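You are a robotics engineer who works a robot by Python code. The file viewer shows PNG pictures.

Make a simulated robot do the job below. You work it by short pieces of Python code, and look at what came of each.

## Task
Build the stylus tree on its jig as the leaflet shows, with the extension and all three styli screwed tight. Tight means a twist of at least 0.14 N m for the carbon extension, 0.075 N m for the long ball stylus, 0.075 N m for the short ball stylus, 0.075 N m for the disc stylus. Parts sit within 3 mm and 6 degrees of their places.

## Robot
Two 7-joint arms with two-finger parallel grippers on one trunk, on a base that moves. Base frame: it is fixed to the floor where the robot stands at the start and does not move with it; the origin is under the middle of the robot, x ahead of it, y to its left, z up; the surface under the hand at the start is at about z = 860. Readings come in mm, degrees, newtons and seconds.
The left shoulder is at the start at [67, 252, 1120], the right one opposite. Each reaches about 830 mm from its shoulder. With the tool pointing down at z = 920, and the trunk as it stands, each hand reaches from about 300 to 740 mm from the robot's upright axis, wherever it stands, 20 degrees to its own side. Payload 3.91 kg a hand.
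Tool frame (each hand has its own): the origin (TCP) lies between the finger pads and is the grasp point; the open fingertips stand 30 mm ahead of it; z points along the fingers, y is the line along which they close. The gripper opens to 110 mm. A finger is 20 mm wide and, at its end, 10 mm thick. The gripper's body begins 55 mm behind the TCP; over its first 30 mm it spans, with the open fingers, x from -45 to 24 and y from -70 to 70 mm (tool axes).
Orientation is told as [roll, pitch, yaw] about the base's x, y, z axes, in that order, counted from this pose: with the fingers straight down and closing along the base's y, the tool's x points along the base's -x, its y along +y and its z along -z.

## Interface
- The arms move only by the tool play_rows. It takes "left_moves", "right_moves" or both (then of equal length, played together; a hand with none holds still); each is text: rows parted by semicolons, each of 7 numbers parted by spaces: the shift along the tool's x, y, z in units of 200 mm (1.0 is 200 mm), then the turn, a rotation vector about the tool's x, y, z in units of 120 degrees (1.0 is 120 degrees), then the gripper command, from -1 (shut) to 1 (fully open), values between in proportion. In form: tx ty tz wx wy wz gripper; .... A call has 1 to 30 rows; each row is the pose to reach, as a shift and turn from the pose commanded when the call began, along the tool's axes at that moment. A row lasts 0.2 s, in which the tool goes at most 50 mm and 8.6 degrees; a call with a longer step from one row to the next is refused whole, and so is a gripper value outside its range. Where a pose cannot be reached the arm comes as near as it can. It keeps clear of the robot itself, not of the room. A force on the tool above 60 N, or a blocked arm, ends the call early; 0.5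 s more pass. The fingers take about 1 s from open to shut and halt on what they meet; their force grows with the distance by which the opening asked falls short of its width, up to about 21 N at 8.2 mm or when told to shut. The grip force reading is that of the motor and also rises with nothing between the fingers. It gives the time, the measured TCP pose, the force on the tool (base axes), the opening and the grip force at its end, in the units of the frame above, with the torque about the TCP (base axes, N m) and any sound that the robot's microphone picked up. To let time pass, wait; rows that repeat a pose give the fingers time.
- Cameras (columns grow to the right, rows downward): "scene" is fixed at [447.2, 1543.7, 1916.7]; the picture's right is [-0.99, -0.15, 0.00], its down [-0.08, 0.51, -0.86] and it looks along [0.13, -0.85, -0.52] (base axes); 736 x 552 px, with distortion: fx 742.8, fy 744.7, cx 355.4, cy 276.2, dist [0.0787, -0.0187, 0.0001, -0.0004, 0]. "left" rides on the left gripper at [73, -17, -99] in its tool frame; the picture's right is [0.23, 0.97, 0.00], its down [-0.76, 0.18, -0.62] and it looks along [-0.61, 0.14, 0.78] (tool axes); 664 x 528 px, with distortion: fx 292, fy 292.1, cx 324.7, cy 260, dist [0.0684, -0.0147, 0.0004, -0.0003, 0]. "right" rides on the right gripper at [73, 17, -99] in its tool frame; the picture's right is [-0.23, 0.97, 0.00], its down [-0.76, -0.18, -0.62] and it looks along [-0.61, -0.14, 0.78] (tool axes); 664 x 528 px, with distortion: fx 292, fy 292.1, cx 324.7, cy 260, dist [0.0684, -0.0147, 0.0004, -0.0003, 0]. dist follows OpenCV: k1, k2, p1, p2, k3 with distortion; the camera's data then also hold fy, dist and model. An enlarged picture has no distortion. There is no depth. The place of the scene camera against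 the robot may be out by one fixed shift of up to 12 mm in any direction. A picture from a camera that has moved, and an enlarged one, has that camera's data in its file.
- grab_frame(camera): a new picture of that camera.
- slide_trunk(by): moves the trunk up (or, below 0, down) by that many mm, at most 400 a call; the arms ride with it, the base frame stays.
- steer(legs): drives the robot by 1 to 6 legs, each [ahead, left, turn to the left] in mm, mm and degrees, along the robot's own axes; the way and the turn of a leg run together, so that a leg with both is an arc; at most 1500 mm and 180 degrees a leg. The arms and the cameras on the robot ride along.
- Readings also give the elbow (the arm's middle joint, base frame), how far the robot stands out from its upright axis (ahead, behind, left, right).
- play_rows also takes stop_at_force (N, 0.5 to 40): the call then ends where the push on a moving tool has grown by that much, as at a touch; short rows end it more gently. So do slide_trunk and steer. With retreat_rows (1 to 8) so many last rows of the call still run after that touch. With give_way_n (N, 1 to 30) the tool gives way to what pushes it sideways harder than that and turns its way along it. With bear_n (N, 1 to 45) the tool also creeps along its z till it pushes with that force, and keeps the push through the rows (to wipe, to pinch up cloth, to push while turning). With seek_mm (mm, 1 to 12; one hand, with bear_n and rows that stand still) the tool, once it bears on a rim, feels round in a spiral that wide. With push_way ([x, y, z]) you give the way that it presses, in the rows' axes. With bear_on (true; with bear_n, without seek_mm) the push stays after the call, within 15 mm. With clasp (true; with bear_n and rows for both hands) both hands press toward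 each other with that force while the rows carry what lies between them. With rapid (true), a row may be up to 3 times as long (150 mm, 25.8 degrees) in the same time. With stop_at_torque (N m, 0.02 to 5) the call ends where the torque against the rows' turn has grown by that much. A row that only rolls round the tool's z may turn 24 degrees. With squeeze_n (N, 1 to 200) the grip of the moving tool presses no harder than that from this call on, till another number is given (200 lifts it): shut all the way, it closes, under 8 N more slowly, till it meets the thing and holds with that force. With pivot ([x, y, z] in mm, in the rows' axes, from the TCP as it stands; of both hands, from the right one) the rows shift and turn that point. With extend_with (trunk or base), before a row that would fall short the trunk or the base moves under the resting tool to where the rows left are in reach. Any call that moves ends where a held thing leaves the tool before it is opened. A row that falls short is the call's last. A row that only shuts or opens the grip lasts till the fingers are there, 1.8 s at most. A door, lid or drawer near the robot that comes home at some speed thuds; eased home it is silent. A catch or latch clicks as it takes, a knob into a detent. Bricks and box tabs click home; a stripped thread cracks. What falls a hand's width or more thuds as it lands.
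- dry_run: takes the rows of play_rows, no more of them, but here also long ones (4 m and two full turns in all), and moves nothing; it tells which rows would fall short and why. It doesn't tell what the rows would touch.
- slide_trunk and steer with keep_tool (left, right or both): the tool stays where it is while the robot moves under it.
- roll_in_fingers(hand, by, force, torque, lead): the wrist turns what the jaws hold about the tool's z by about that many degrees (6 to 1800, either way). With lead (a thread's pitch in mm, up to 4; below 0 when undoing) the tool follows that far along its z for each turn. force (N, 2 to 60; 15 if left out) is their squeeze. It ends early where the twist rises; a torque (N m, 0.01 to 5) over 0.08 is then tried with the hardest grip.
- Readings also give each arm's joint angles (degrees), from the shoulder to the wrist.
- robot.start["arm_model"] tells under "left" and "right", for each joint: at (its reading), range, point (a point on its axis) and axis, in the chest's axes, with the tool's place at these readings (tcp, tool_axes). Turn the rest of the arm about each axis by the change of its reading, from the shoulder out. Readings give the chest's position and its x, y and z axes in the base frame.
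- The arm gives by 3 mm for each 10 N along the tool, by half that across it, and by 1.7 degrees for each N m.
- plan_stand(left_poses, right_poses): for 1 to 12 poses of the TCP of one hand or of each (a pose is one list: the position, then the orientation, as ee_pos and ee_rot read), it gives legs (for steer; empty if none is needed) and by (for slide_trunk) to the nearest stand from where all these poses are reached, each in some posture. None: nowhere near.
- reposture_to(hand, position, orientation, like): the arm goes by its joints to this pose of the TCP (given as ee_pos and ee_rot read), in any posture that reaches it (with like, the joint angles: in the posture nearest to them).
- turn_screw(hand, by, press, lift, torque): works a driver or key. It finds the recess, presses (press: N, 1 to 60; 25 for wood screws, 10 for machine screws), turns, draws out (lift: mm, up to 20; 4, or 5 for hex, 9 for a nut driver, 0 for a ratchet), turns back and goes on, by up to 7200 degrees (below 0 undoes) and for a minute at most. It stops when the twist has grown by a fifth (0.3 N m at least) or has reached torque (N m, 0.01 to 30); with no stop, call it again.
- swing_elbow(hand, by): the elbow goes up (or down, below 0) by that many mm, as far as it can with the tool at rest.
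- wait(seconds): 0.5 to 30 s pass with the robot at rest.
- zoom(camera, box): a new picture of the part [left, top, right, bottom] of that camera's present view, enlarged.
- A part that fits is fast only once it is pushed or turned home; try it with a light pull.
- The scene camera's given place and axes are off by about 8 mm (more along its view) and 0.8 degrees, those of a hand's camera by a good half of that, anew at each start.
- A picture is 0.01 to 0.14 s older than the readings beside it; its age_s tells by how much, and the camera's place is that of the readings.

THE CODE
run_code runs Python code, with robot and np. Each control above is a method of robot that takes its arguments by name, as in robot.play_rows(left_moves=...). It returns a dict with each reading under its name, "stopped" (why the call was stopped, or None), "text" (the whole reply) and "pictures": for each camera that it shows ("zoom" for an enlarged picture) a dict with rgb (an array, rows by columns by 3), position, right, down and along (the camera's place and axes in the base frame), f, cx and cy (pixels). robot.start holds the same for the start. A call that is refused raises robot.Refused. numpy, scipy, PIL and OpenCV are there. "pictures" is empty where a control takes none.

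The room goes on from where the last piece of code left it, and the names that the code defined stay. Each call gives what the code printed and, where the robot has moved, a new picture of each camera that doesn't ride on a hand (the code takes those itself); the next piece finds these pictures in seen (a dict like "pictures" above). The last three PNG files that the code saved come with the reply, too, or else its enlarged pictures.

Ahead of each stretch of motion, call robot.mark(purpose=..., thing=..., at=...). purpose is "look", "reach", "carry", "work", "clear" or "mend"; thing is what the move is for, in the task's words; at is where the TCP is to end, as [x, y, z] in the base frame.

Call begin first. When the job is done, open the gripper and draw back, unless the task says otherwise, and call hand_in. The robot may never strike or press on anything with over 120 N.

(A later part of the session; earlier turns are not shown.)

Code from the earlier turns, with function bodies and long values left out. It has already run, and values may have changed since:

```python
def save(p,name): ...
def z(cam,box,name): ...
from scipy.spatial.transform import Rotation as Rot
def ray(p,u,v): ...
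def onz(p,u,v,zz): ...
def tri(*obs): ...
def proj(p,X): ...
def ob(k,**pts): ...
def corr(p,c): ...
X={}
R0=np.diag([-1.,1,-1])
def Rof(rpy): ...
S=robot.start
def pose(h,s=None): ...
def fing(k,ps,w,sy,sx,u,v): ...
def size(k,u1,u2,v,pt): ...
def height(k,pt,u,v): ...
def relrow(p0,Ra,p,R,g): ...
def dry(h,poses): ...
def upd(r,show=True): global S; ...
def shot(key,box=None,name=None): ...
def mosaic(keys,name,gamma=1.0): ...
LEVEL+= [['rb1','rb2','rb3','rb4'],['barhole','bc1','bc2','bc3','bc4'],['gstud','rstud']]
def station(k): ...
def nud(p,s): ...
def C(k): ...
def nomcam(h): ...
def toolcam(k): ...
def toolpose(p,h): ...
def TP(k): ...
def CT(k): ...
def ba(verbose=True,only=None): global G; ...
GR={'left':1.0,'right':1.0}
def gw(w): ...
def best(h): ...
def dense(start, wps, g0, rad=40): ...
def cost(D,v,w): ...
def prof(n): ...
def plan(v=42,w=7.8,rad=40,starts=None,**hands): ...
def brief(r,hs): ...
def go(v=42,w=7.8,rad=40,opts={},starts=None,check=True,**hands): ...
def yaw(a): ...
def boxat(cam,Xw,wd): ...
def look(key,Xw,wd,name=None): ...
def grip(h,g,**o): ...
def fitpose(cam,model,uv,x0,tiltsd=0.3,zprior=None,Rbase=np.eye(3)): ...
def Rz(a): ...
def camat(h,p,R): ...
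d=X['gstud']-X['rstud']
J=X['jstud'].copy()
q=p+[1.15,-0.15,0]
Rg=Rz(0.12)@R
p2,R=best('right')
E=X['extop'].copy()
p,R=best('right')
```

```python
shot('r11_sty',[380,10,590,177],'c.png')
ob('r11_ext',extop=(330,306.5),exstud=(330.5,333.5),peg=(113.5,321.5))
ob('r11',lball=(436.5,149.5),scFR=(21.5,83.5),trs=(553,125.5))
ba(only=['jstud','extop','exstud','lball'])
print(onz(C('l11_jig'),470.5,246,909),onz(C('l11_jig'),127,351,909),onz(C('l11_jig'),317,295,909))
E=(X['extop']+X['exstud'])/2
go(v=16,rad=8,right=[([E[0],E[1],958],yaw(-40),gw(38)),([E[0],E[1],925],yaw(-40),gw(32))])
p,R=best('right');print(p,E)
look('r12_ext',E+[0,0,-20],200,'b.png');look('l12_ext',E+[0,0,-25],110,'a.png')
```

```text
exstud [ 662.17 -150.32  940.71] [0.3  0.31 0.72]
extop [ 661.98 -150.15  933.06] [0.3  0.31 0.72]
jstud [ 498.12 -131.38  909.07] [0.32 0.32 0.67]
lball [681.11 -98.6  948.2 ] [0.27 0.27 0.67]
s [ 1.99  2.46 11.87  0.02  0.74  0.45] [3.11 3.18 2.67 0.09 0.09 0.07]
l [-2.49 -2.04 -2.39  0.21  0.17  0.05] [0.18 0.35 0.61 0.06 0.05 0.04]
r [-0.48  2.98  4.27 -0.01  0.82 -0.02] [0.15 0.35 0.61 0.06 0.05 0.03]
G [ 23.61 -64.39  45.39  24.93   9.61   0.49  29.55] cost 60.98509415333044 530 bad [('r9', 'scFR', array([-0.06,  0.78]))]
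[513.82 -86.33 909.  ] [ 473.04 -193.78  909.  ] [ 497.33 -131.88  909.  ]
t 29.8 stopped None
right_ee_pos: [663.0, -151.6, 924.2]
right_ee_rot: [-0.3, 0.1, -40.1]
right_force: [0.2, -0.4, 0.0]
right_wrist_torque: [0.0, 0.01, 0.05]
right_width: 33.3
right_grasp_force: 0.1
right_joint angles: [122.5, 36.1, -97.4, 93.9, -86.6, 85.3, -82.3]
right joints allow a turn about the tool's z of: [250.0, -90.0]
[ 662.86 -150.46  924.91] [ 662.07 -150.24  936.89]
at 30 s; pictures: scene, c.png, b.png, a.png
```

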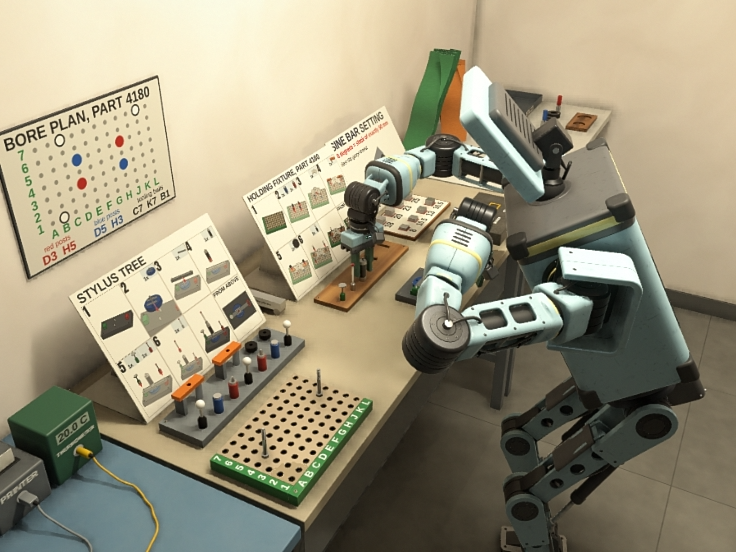

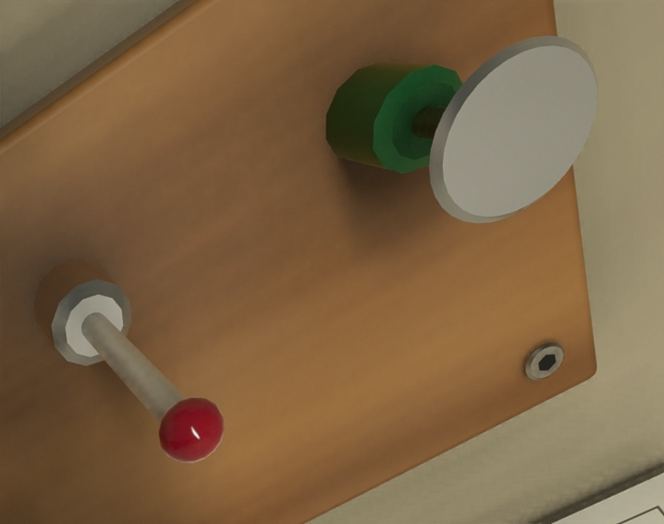

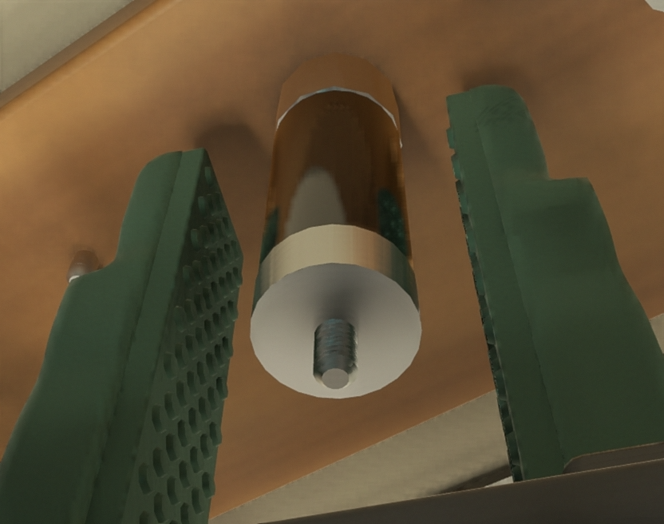

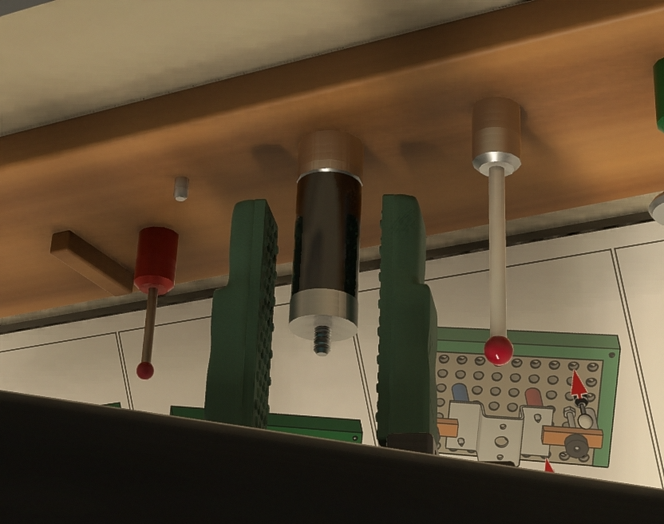

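```python
ob('r12_ext',exstud=(335.5,378.5))
ob('r11_sty',lball=(191.5,429.5),trs=(547,362),disc=(521,133))
ob('l12_ext',peg=(181,198),rball=(145,370.5),lball=(498.5,350.5),exstud=(321,353))
ob('l11_jig',scNG=(418,38.5),scFG=(614,222),scNR=(18,194),scFR=(233,338.5),peg=(627,468.5),jstud=(317,295))
ba(only=['jstud','extop','exstud','lball','disc'])
p,R=best('right');et=R.T@(X['exstud']-p);print('in tool',et)
print(onz(C('l11_jig'),470.5,246,909),onz(C('l11_jig'),127,351,909))
assert np.linalg.norm(et[:2])<1.3
r=grip('right',-1)
assert 17<r['right_width']<21
shot('r13_ext',[215,140,415,299])
J=X['jstud'].copy();Rg=yaw(30);pg=J-Rg@[et[0],0,0]
robot.mark(purpose="carry",thing="carbon extension",at=[pg[0],pg[1],958])
go(v=36,rad=[35,25],right=[([p[0],p[1],1015],R,-1),([pg[0],pg[1],1010],Rg,-1),([pg[0],pg[1],971],Rg,-1)])
p,R=best('right');print(p)
shot('r14',None,'a.png');shot('r14_ext',[215,140,415,299]);mosaic(['r13_ext','r14_ext'],'b.png');look('l14_jig',J+[0,0,15],130,'c.png')
```

```text
disc [700.26 -46.93 918.36] [0.27 0.27 0.65]
exstud [ 662.04 -150.32  940.91] [0.28 0.3  0.69]
extop [ 661.87 -150.13  933.26] [0.29 0.3  0.7 ]
jstud [ 498.19 -131.4   909.35] [0.29 0.31 0.64]
lball [681.04 -98.62 948.39] [0.25 0.25 0.64]
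s [ 2.34  2.12 11.75  0.02  0.74  0.45] [3.07 3.13 2.64 0.09 0.09 0.07]
l [-2.49 -2.02 -2.53  0.2   0.19  0.05] [0.18 0.35 0.6  0.05 0.05 0.03]
r [-0.5   3.01  4.13 -0.01  0.83 -0.02] [0.15 0.35 0.6  0.06 0.05 0.03]
G [ 23.67 -64.51  45.4   24.94   9.62   0.52  29.51] cost 65.77673533933506 570 bad [('r9', 'scFR', array([-0.05,  0.78]))]
in tool [  0.64  -0.46 -16.07]
[515.25 -86.68 909.  ] [ 474.38 -194.58  909.  ]
t 30.4 stopped None
right_ee_pos: [662.9, -151.6, 924.2]
right_ee_rot: [-0.2, 0.1, -40.1]
right_force: [0.6, -0.3, -0.1]
right_mean force: [-0.26, -0.13, 0.21]
right_wrist_torque: [-0.01, -0.01, -0.02]
right_width: 18.7
right_grasp_force: 20.9
right_joint angles: [122.5, 36.1, -97.4, 93.9, -86.6, 85.3, -82.3]
right joints allow a turn about the tool's z of: [250.0, -90.0]
t 33.7 stopped None
right_ee_pos: [498.2, -130.4, 970.0]
right_ee_rot: [-0.4, -0.2, 29.9]
right_force: [0.4, 0.4, -0.5]
right_wrist_torque: [0.04, -0.02, 0.03]
right_width: 18.7
right_grasp_force: 21.0
right_joint angles: [125.8, 44.8, -91.5, 130.1, -83.4, 89.7, -124.5]
right joints allow a turn about the tool's z of: [300.0, -40.0]
[ 498.8  -130.42  969.99]
at 34 s; pictures: scene, a.png, b.png, c.png
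```

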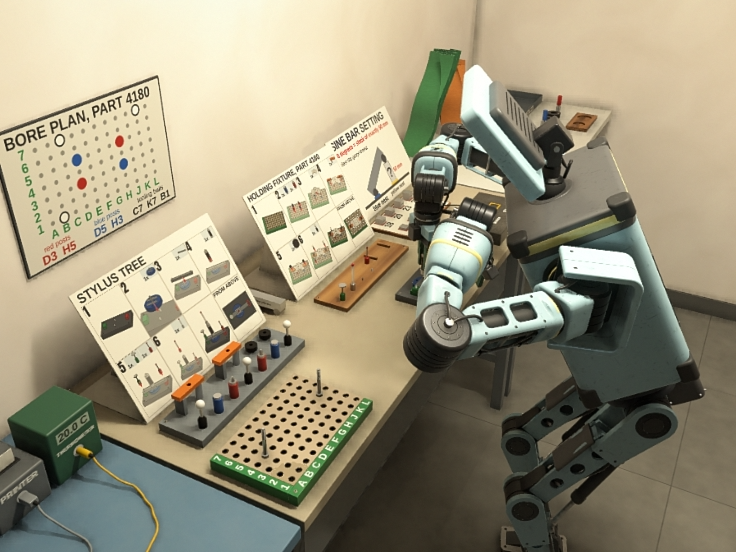

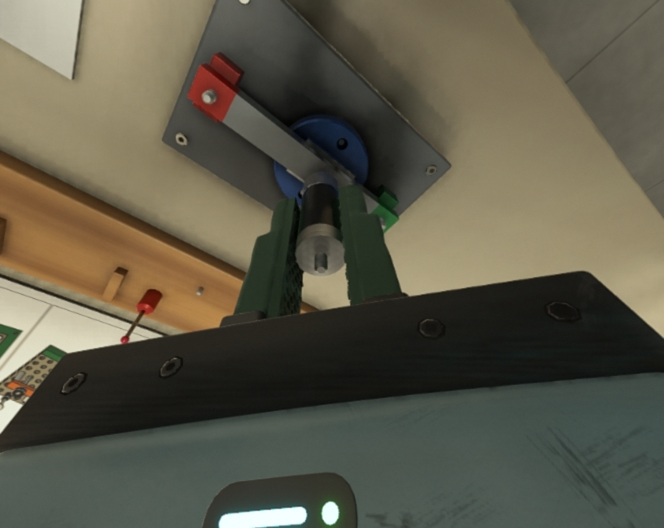

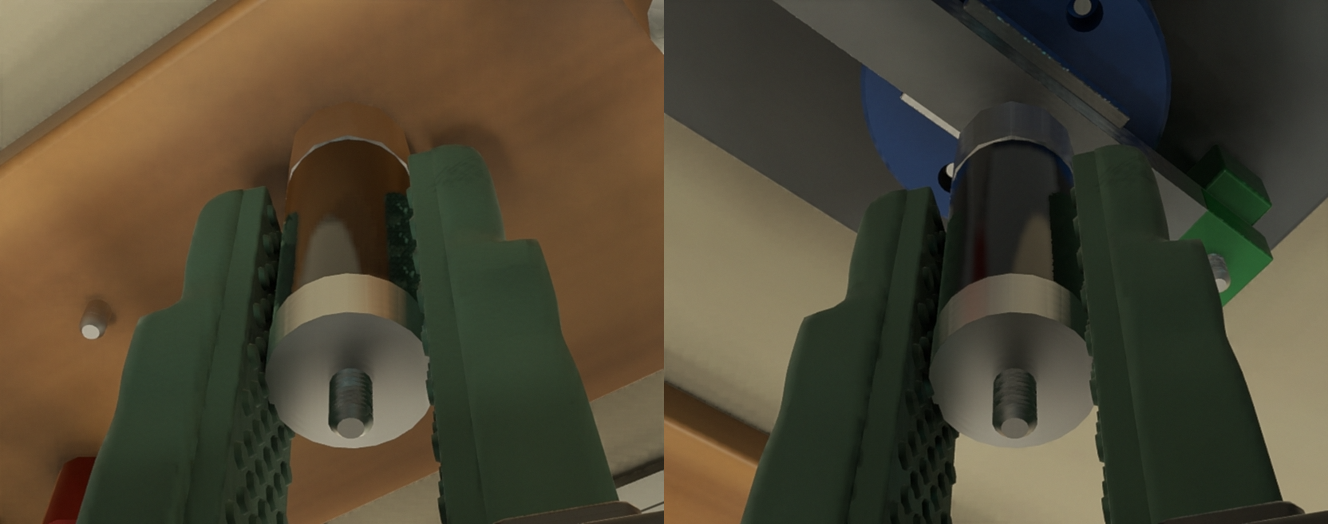

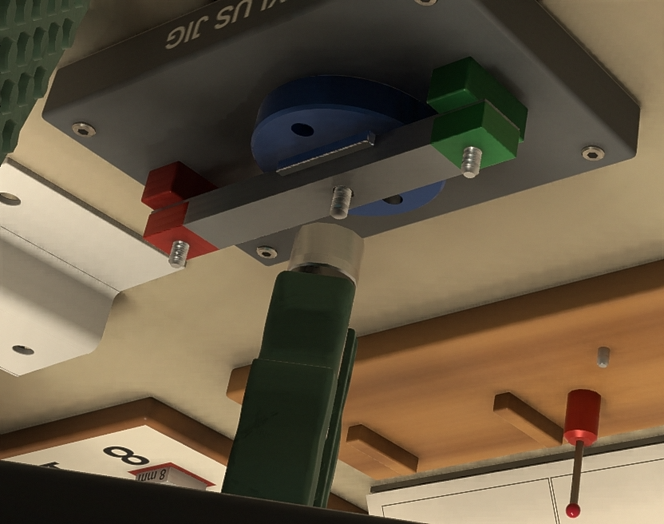

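```python
shot('r14_a',[160,40,320,167]);shot('r14_b',[300,110,460,237]);mosaic(['r14_a','r14_b'],'a.png',0.7)
look('l14_z',J+[0,0,10],44);shot('r14_red',[105,265,225,360]);mosaic(['l14_z','r14_red'],'b.png',0.7)
```

```text
at 34 s; pictures: a.png, b.png
```

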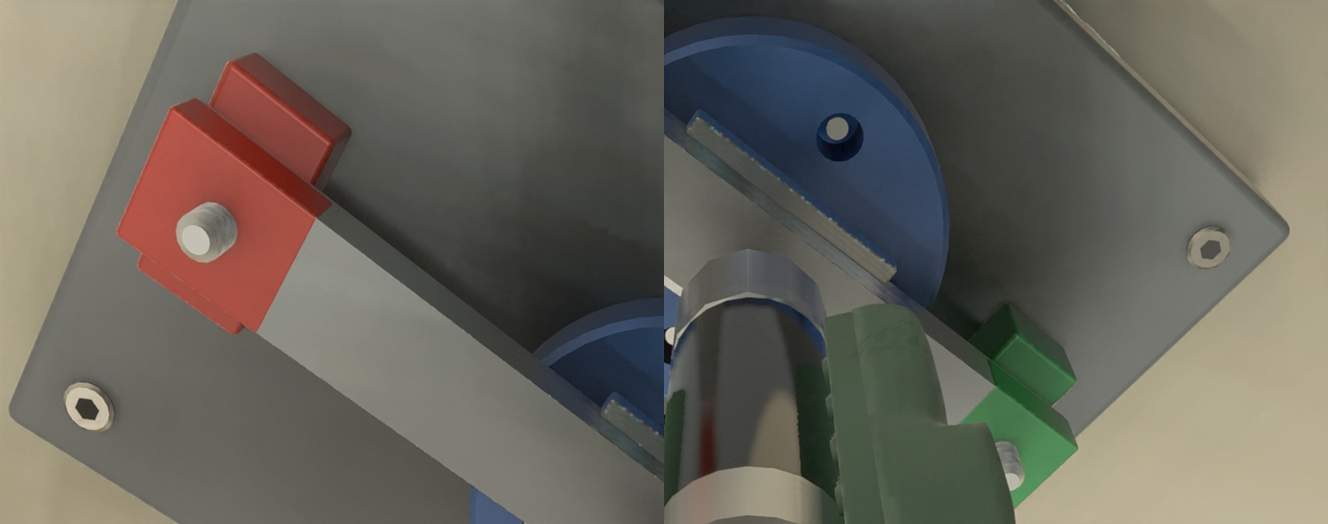

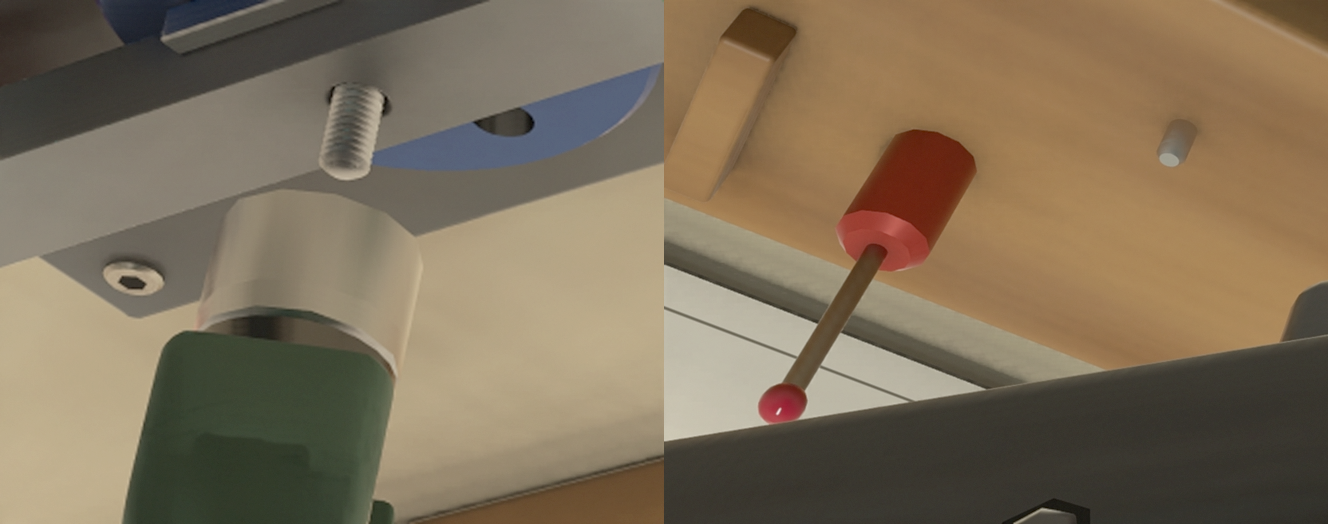

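```python
ob('r14_a',scFR=(88,408.5),jR=(195,239))
ob('r14_b',scNG=(547,249.5),pinN=(173.5,128.5),jhN=(176,137))
ob('r14_red',peg=(505.5,159.5),rball=(118.5,403.5))
ob('r14_ext',exs14=(350.5,428.5))
ob('l11_jig',jR=(127,351),jG=(470.5,246))
ob('l14_jig',scFG=(593,154.5),scNR=(83,131),scFR=(266.5,253.5),peg=(603,364),rball=(572.5,511))
ob('l14_z',scFR=(132,282.5))
LEVEL.append(['jR','jG'])
ba(only=['jstud','jR','jG','rball','rsh','pinN','pinF'])
def lat(k,uvL,uvR,T):
    """sideways offset (world vector) of a vertical round part from point T, and its diameter"""
    c=C(k);az=[np.arctan2(*ray(c,*u)[1][[1,0]]) for u in(uvL,uvR)];d=(np.array(T)-c['position'])[:2];L=np.linalg.norm(d);a0=np.arctan2(d[1],d[0])
    da=[(a-a0+np.pi)%(2*np.pi)-np.pi for a in az];n=np.array([-np.sin(a0),np.cos(a0)])
    return round(float(np.mean(da)*L),2),n,round(float(2*L*np.sin(abs(da[0]-da[1])/2)),2)
J=X['jstud'].copy()
print('left: stud',lat('l14_z',(324,130),(379,135),J),'ext',lat('l14_z',(214,250),(416,295),J))
print('right: ext foot',lat('r14_b',(17,295),(159,300),J),'ext top',lat('r14_ext',(350.5,428.5),(350.5,428.5),J))
p,R=best('right');o,d=ray(CT('r14_ext'),350.5,428.5);et2=o+d*(et[2]-o[2])/d[2];print(et2,p,'foot',p+R@[et2[0],et2[1],et[2]+67.6],Rot.from_matrix(R@R0).as_euler('xyz',degrees=True))
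```

```text
jG [ 533.05 -118.1   896.37] [19.48 32.52 12.08]
jR [ 477.71 -198.35  896.48] [ 3.36  3.36 12.08]
jstud [ 498.27 -131.36  909.29] [0.28 0.3  0.61]
pinF [ 516.65 -138.62  888.68] [0.24 0.26 0.63]
pinN [ 479.11 -124.66  888.68] [0.24 0.23 0.62]
rball [ 662.02 -241.08  922.32] [0.36 0.35 0.68]
rsh [ 662.04 -241.02  893.42] [0.4  0.4  0.76]
s [ 2.34  2.14 11.78  0.02  0.73  0.45] [3.06 3.1  2.61 0.09 0.09 0.07]
l [-2.54 -2.07 -2.51  0.2   0.22  0.05] [0.17 0.34 0.59 0.05 0.04 0.03]
r [-0.51  2.97  4.14  0.01  0.83 -0.03] [0.15 0.34 0.58 0.06 0.05 0.03]
G [ 23.68 -64.45  45.42  24.95   9.63   0.55  29.63] cost 189.9897097059486 614 bad [('l11_jig', 'jR', array([ 4.39, -8.09])), ('l11_jig', 'jG', array([-0.08,  9.3 ])), ('r9', 'scFR', array([-0.04,  0.79])), ('s_tray', 'bc3', array([-0.18,  0.69]))]
left: stud (-0.01, array([0.93, 0.37]), 5.34) ext (-0.59, array([0.93, 0.37]), 19.74)
right: ext foot (-0.1, array([-0.28,  0.96]), 19.28) ext top (0.25, array([-0.28,  0.96]), 0.0)
[  0.55  -0.26 -16.07] [ 497.88 -130.92  969.92] foot [ 497.8  -131.67  918.4 ] [-0.39 -0.12 29.79]
at 34 s; pictures: none, as the robot has not moved
```

```python
X['jG']=np.array([515.2,-86.7,909.]);X['jR']=np.array([474.4,-194.6,909.])
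ba(only=['jstud','jR','jG'])
J=X['jstud'].copy()
p,R=best('right');ft=np.array([0.55,-0.26,51.5]);print('foot',p+R@ft,J)
Rg=yaw(30);q=J-Rg@[0.55,-0.26,0]
go(v=3,rad=2,right=[([q[0],q[1],964],Rg,-1),([q[0],q[1],954],Rg,-1)],opts=dict(stop_at_force=3))
p,R=best('right');print(p,'foot',p+R@ft)
look('l15_z',J+[0,0,10],44,'a.png');shot('r15_ext',[215,140,415,299],'b.png')
```

```text
jG [515.32 -86.71 909.1 ] [0.57 0.89 0.81]
jR [ 474.39 -194.65  909.1 ] [0.33 0.37 0.8 ]
jstud [ 498.21 -131.3   909.56] [0.28 0.3  0.62]
s [ 2.5   2.13 11.85  0.02  0.73  0.45] [3.06 3.1  2.62 0.09 0.09 0.07]
l [-2.53 -2.   -2.72  0.19  0.22  0.04] [0.17 0.34 0.59 0.05 0.04 0.03]
r [-0.52  3.05  3.92  0.    0.83 -0.03] [0.15 0.35 0.59 0.06 0.05 0.03]
G [ 23.73 -64.66  45.44  24.96   9.63   0.6   29.52] cost 70.58922575494216 614 bad [('r9', 'scFR', array([-0.05,  0.79])), ('s_tray', 'bc3', array([-0.18,  0.69]))]
foot [ 497.9  -131.51  918.38] [ 498.21 -131.3   909.56]
t 35.9 stopped stopped in row 8 (right hand): the force on the tool changed by as much as was asked; the commanded pose now lies on the row's line, as far along as the tool got
right_ee_pos: [499.5, -130.9, 956.0]
right_ee_rot: [0.2, 0.1, 30.1]
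right_force: [-0.2, -0.3, 0.0]
right_wrist_torque: [0.02, -0.06, 0.0]
right_width: 18.7
right_grasp_force: 21.5
right_joint angles: [123.9, 45.0, -92.3, 130.0, -85.3, 88.6, -125.1]
right joints allow a turn about the tool's z of: [300.0, -40.0]
stopped in row 8 (right hand): the force on the tool changed by as much as was asked; the commanded pose now lies on the row's line, as far along as the tool got
[ 499.43 -130.85  955.86] foot [ 498.92 -131.27  904.36]
at 36 s; pictures: scene, a.png, b.png
```

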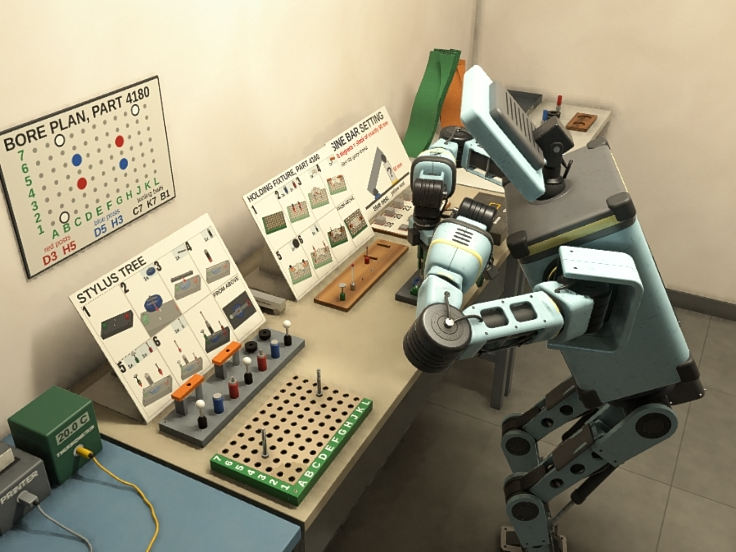

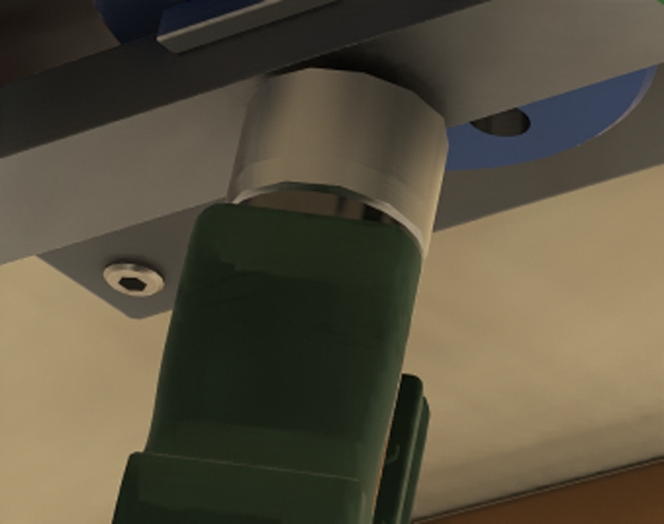

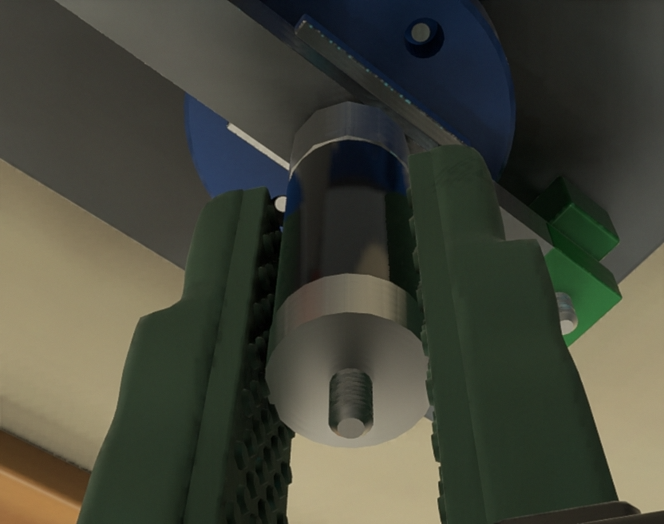

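```python
robot.mark(purpose="work",thing="carbon extension",at=[p[0],p[1],p[2]-2.5])
r=upd(robot.roll_in_fingers(hand='right',by=1440,force=15,torque=0.2,lead=0.8),False);brief(r,['right'])
GR['right']=gw(r['right_width'])
p,R=best('right');print(p)
look('l16_z',J+[0,0,10],44,'a.png');shot('r16_ext',[215,140,415,299],'b.png');look('l16_jig',J+[0,0,15],130,'c.png')
```

```text
t 85.2 stopped the twist at the wrist rose to the torque asked for
right_ee_pos: [498.5, -132.3, 954.2]
right_ee_rot: [0.1, 0.2, -93.9]
right_force: [0.4, -0.3, -0.8]
right_mean force: [0.13, -0.52, 0.15]
right_wrist_torque: [0.01, 0.01, 0.02]
right_width: 30.9
right_grasp_force: 0.0
right_joint angles: [95.8, 40.5, -61.5, 130.4, -94.4, 110.7, -1.0]
fingers rolled: 1083.0
strokes: 9
stopped: the twist at the wrist rose to the torque asked for
[ 498.66 -131.35  954.28]
at 85 s; pictures: scene, a.png, b.png, c.png
```

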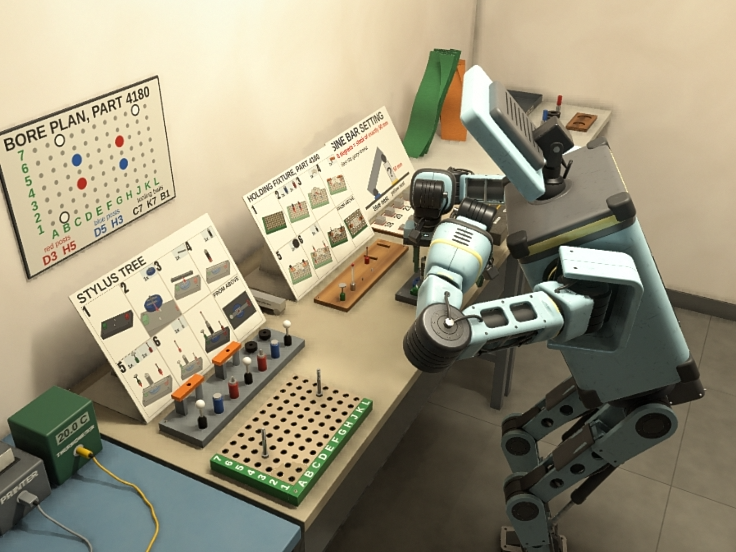

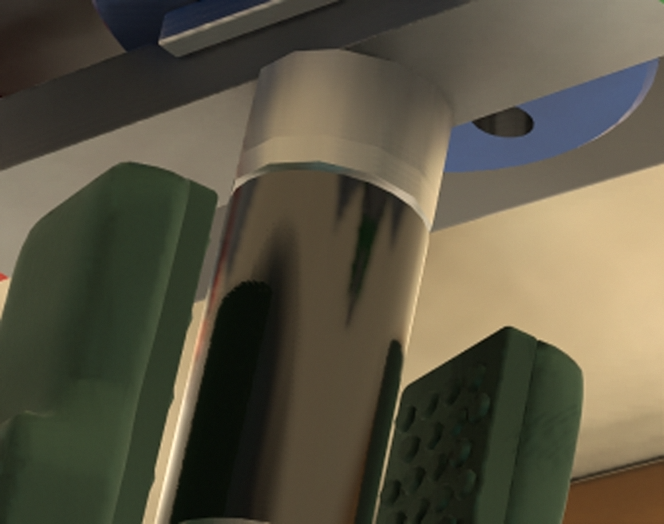

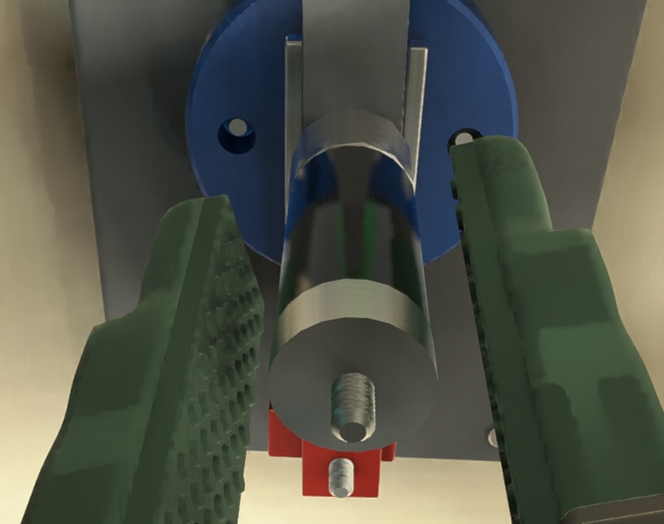

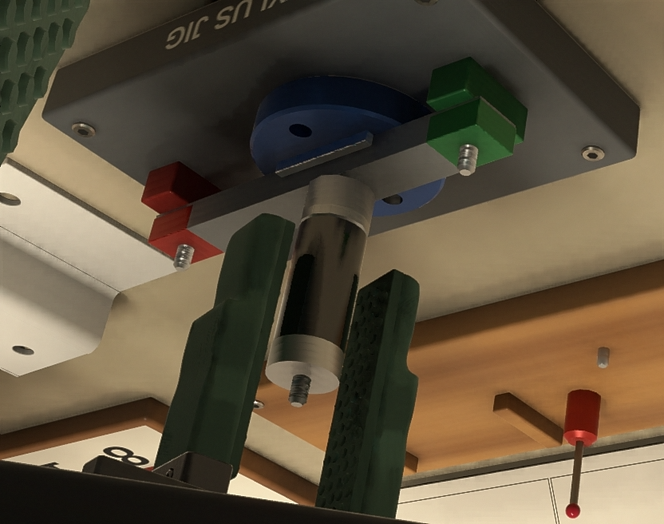

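```python
shot('r16',None,'a.png');shot('r16_g',[220,0,440,175],'b.png');look('l16_g',X['jG'],44);look('l16_r',X['jR'],44);mosaic(['l16_g','l16_r'],'c.png')
```

```text
at 85 s; pictures: a.png, b.png, c.png
```

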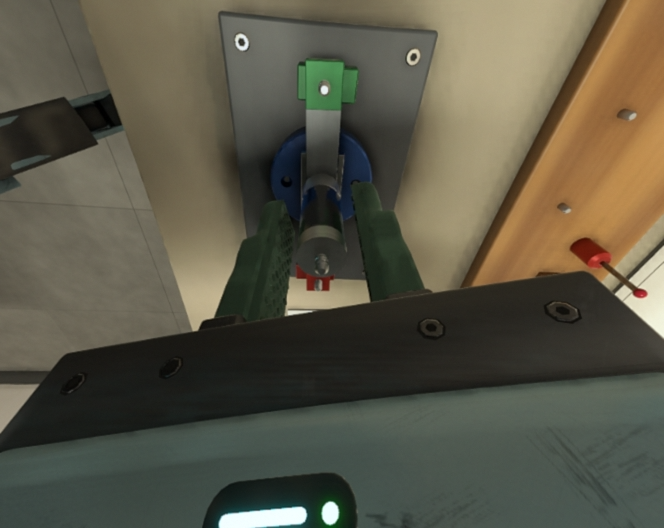

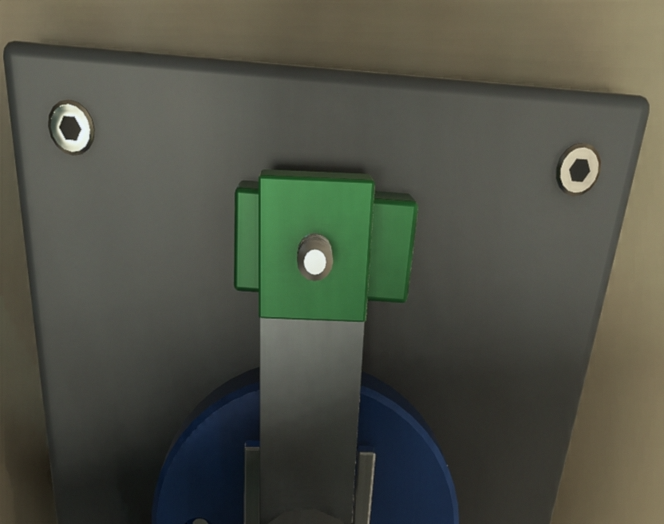

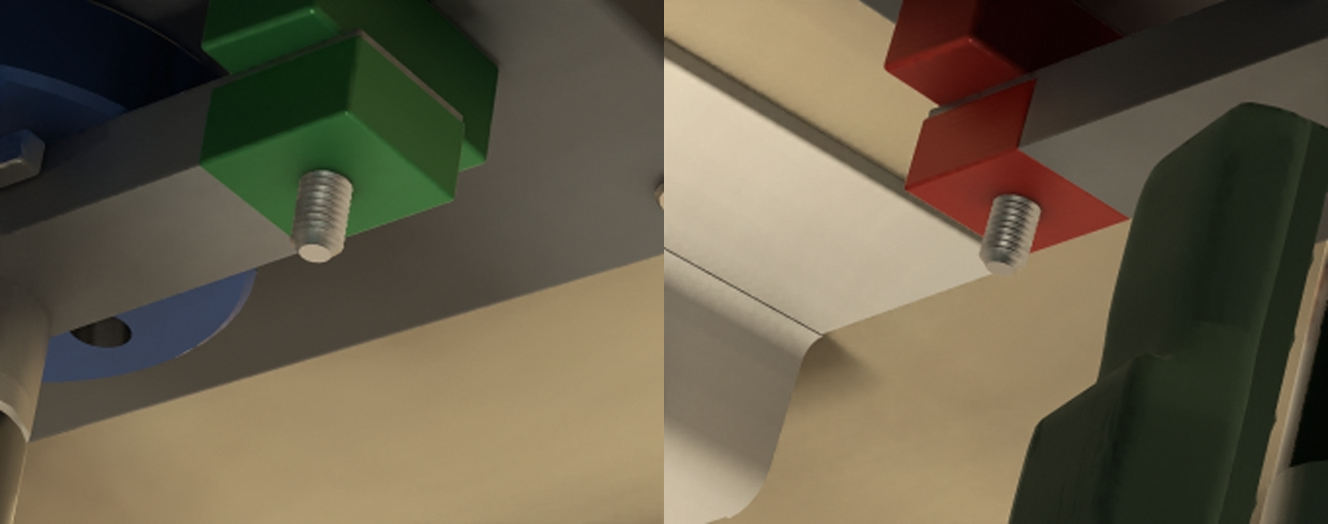

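```python
ob('r16_g',scNG=(70,128.5),scFG=(580,170.5),kG=(315,262))
ob('r16_ext',pinN=(237.5,127),kR=(341,492),kT=(353.5,432))
ob('r16',peg=(568,210.5),rball=(640,293.5))
ob('l16_g',kG=(314,253.5));ob('l16_r',kR=(337,269))
ob('l16_jig',scFG=(593,154.5),scNR=(83,131),peg=(603,364),rball=(572.5,511),kT=(296,403))
LEVEL.append(['kR','kG'])
ba(only=['jstud','kR','kG','kT','pinN','pinF'])
d=X['kG']-X['kR'];print(np.degrees(np.arctan2(d[1],d[0])),np.linalg.norm(d))
jc=(X['pinN']+X['pinF'])/2;nn=X['pinF']-X['pinN'];nn/=np.linalg.norm(nn);tt=np.cross([0,0,1],nn)
for k in('kR','kG','kT','jR','jG'): print(k,(X[k]-jc)@nn,(X[k]-jc)@tt)
print(S['right_elbow'],S['chest position'])
```

```text
jstud [ 498.27 -131.33  909.59] [0.27 0.29 0.61]
kG [513.43 -85.42 910.05] [0.25 0.28 0.67]
kR [ 476.46 -195.01  910.05] [0.3  0.51 0.68]
kT [ 498.04 -132.03  969.33] [0.26 0.49 0.72]
pinF [ 516.69 -138.56  888.98] [0.23 0.25 0.62]
pinN [ 479.18 -124.58  888.98] [0.22 0.22 0.62]
s [ 2.39  2.5  12.34  0.04  0.73  0.45] [3.05 3.07 2.58 0.09 0.09 0.07]
l [-2.52 -2.03 -2.62  0.18  0.21  0.04] [0.17 0.34 0.58 0.05 0.04 0.03]
r [-0.52  3.02  4.02 -0.    0.82 -0.03] [0.14 0.34 0.57 0.06 0.05 0.03]
G [ 23.73 -64.6   45.4   24.94   9.63   0.56  29.52] cost 73.01073650514823 652 bad [('r9', 'scFR', array([-0.05,  0.79])), ('s_tray', 'bc3', array([-0.18,  0.69]))]
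71.35525445139722 115.65656054534016
kR 2.0242529634453374 -66.94684184154312
kG -1.5913544145964733 48.653190051167506
kT 0.262216122333737 -0.3970036109690913
jR 0.026693418248937298 -67.31232731171053
jG 0.6786621142223536 48.115573018760855
[440.6, -416.3, 1038.0] [167.7, 31.2, 1134.0]
at 85 s; pictures: none, as the robot has not moved
```

```python
Dk=X['disc'].copy()
p,R=best('right')
robot.mark(purpose="reach",thing="disc stylus",at=[Dk[0],Dk[1],937])
go(rad=[28,35],right=[([p[0],p[1],1032],R,GR['right']),([Dk[0],Dk[1],1020],yaw(-37),gw(36)),([Dk[0],Dk[1],962],yaw(-35),gw(36))])
p,R=best('right');print(p)
shot('r17',None,'a.png');look('r17_d',Dk+[0,0,-15],180,'b.png');look('l17_jig',J+[0,0,15],130,'c.png')
```

```text
t 88.1 stopped None
right_ee_pos: [699.8, -47.6, 961.9]
right_ee_rot: [0.0, 0.0, -34.9]
right_force: [-0.4, -0.4, 0.1]
right_wrist_torque: [0.02, 0.01, 0.03]
right_width: 34.0
right_grasp_force: 0.2
right_joint angles: [116.7, 17.3, -83.5, 75.6, -92.6, 95.8, -86.9]
right joints allow a turn about the tool's z of: [260.0, -80.0]
[699.97 -46.62 961.49]
at 88 s; pictures: scene, a.png, b.png, c.png
```

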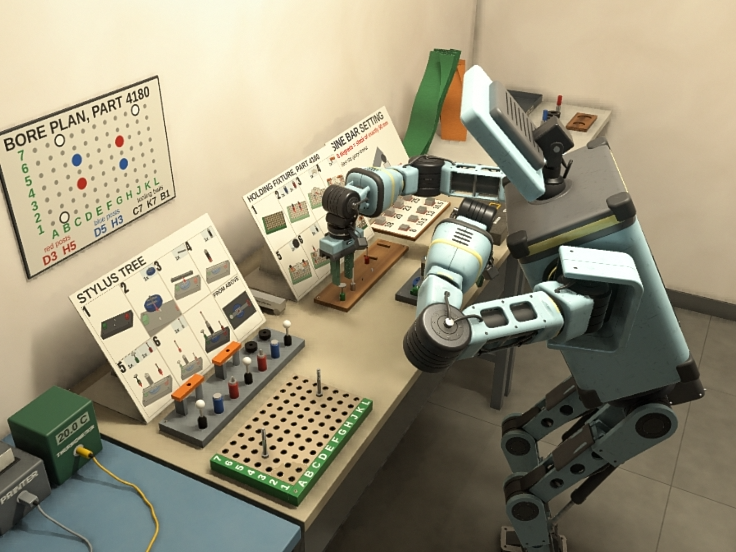

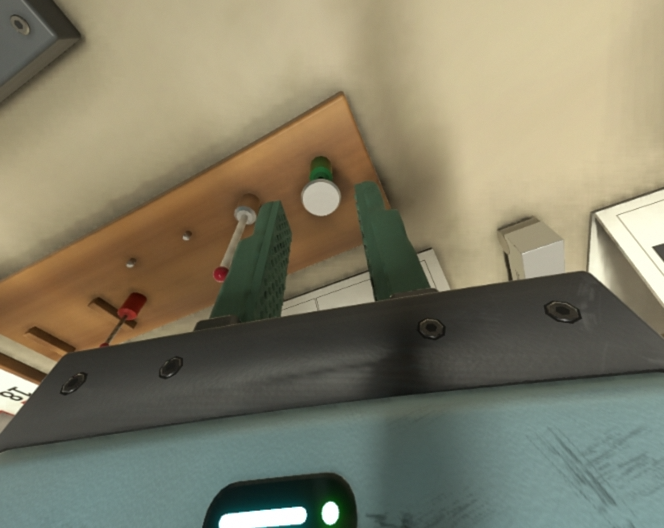

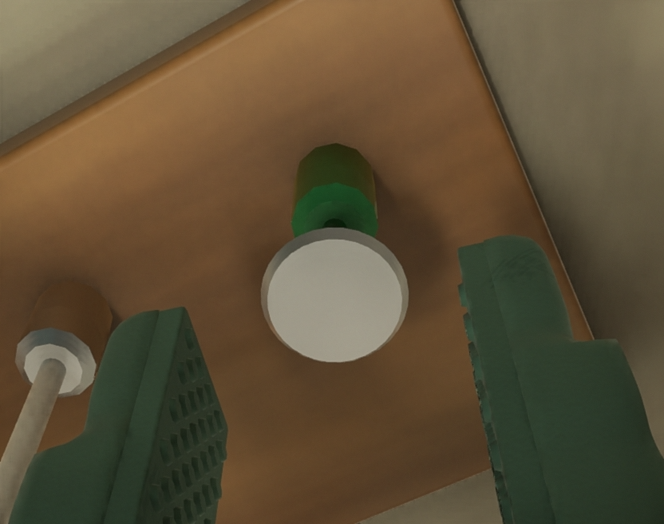

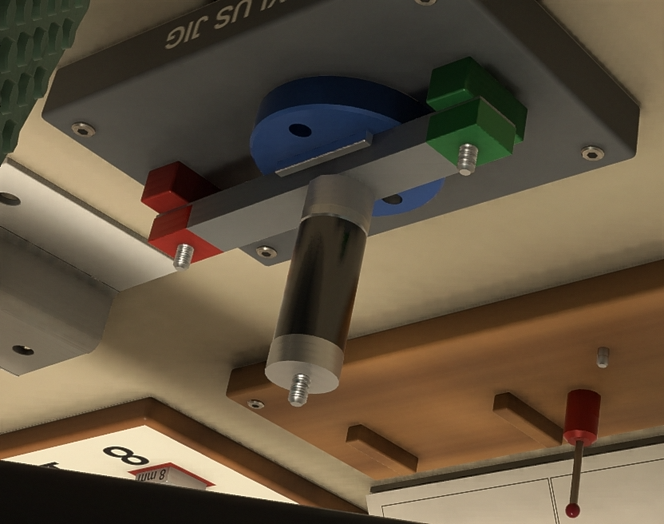

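```python
ob('r17_d',disc=(334.5,301.5))
ob('r17',lball=(220.5,274),peg=(128,265),scFG=(20,24))
ba(only=['disc','lball'])
Dk=X['disc'].copy();p,R=best('right');print(R.T@(Dk-p))
go(v=12,rad=5,right=[([Dk[0],Dk[1],952],yaw(-35),GR['right']),([Dk[0],Dk[1],934],yaw(-35),gw(30))])
p,R=best('right');dt=R.T@(Dk-p);print(p,dt)
shot('r18_d',[235,120,415,263])
assert np.linalg.norm(dt[:2])<1.6
r=grip('right',-1)
shot('r19_d',[235,120,415,263]);mosaic(['r18_d','r19_d'],'a.png');look('l19_d',Dk+[0,0,-20],70,'b.png')
```

```text
disc [700.22 -46.88 918.66] [0.25 0.24 0.63]
lball [680.93 -98.58 948.81] [0.23 0.23 0.62]
s [ 2.07  2.82 13.19  0.05  0.75  0.47] [3.03 3.07 2.53 0.09 0.09 0.07]
l [-2.5  -2.02 -2.51  0.18  0.2   0.04] [0.17 0.34 0.57 0.05 0.04 0.03]
r [-0.53  3.06  4.12  0.02  0.83 -0.04] [0.14 0.34 0.56 0.05 0.05 0.03]
G [ 23.69 -64.55  45.35  24.91   9.62   0.52  29.5 ] cost 80.96827729373375 666 bad [('r9', 'scFR', array([-0.05,  0.82])), ('s_tray', 'bc3', array([-0.18,  0.71]))]
[-0.33 -0.59 42.32]
t 89.4 stopped None
right_ee_pos: [699.8, -47.2, 934.0]
right_ee_rot: [0.0, 0.0, -35.0]
right_force: [-0.1, -0.3, 0.3]
right_wrist_torque: [0.02, 0.02, -0.03]
right_width: 30.9
right_grasp_force: 0.0
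right_joint angles: [114.4, 17.5, -84.5, 75.8, -94.2, 93.5, -86.9]
right joints allow a turn about the tool's z of: [260.0, -80.0]
[701.18 -46.44 934.43] [ 0.53 -0.91 15.77]
t 89.9 stopped None
right_ee_pos: [699.2, -48.5, 935.6]
right_ee_rot: [0.0, 0.0, -35.0]
right_force: [0.0, -0.7, 0.4]
right_mean force: [-0.16, 0.01, 0.15]
right_wrist_torque: [0.03, 0.0, 0.01]
right_width: 19.3
right_grasp_force: 20.8
right_joint angles: [114.4, 17.6, -84.5, 76.0, -94.2, 93.5, -86.7]
right joints allow a turn about the tool's z of: [260.0, -80.0]
at 90 s; pictures: scene, a.png, b.png
```

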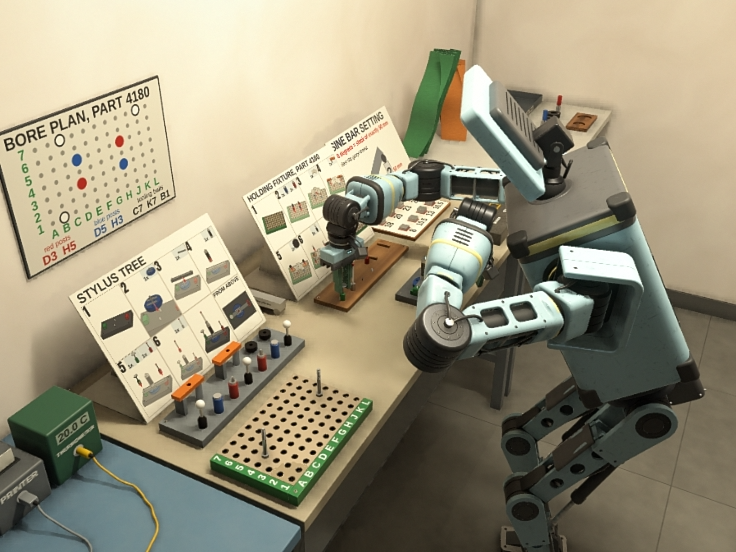

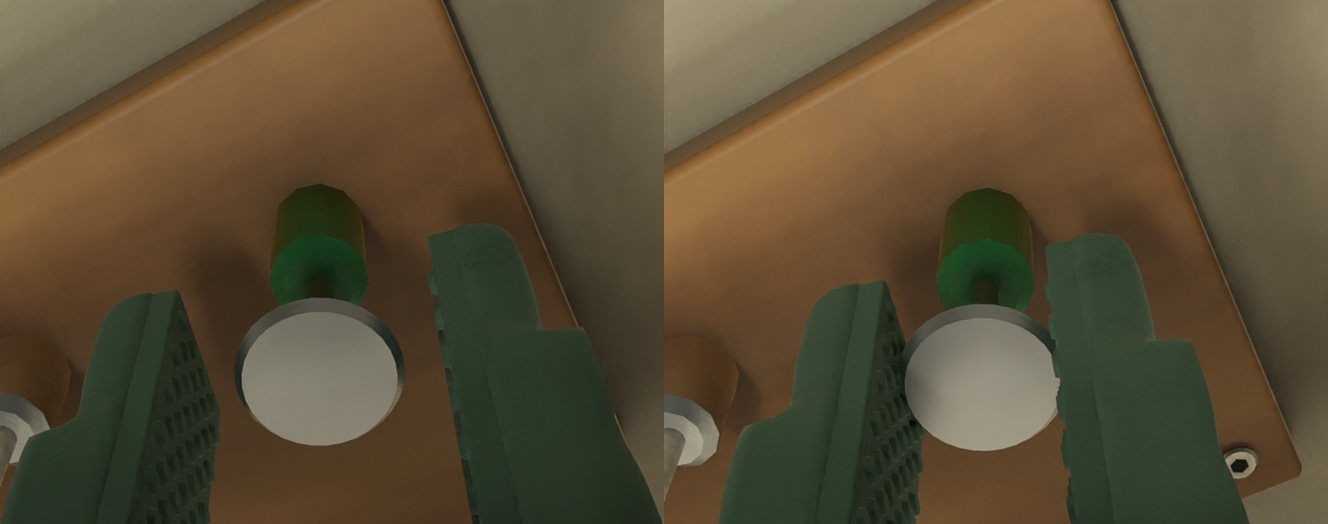

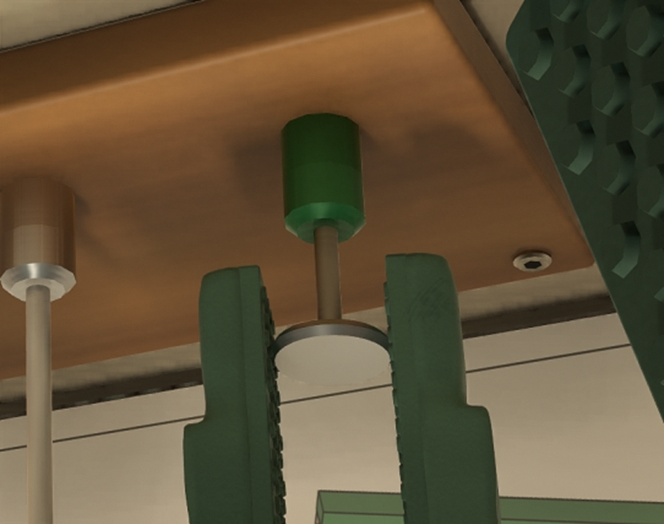

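```python
p,R=best('right');T=X['kG'].copy();Rg=yaw(25);pg=T-Rg@[0.3,-0.3,0]
robot.mark(purpose="carry",thing="disc stylus",at=[pg[0],pg[1],965])
go(v=32,rad=[35,25],right=[([p[0],p[1],1015],R,-1),([pg[0],pg[1],1015],Rg,-1),([pg[0],pg[1],978.5],Rg,-1)])
p,R=best('right');print(p)
shot('r20_d',[235,120,415,263]);look('l20_z',T+[0,0,14],50);mosaic(['r20_d','l20_z'],'a.png',0.7)
shot('r20',None,'b.png');look('l20_jig',J+[0,0,15],130,'c.png')
```

```text
t 92.9 stopped None
right_ee_pos: [513.1, -85.7, 976.5]
right_ee_rot: [0.3, -0.3, 24.9]
right_force: [-0.4, 0.7, -0.4]
right_wrist_torque: [0.0, -0.07, 0.0]
right_width: 19.3
right_grasp_force: 21.1
right_joint angles: [114.7, 35.2, -78.7, 123.8, -86.9, 99.1, -116.2]
right joints allow a turn about the tool's z of: [290.0, -50.0]
[513.46 -85.64 977.18]
at 93 s; pictures: scene, a.png, b.png, c.png
```

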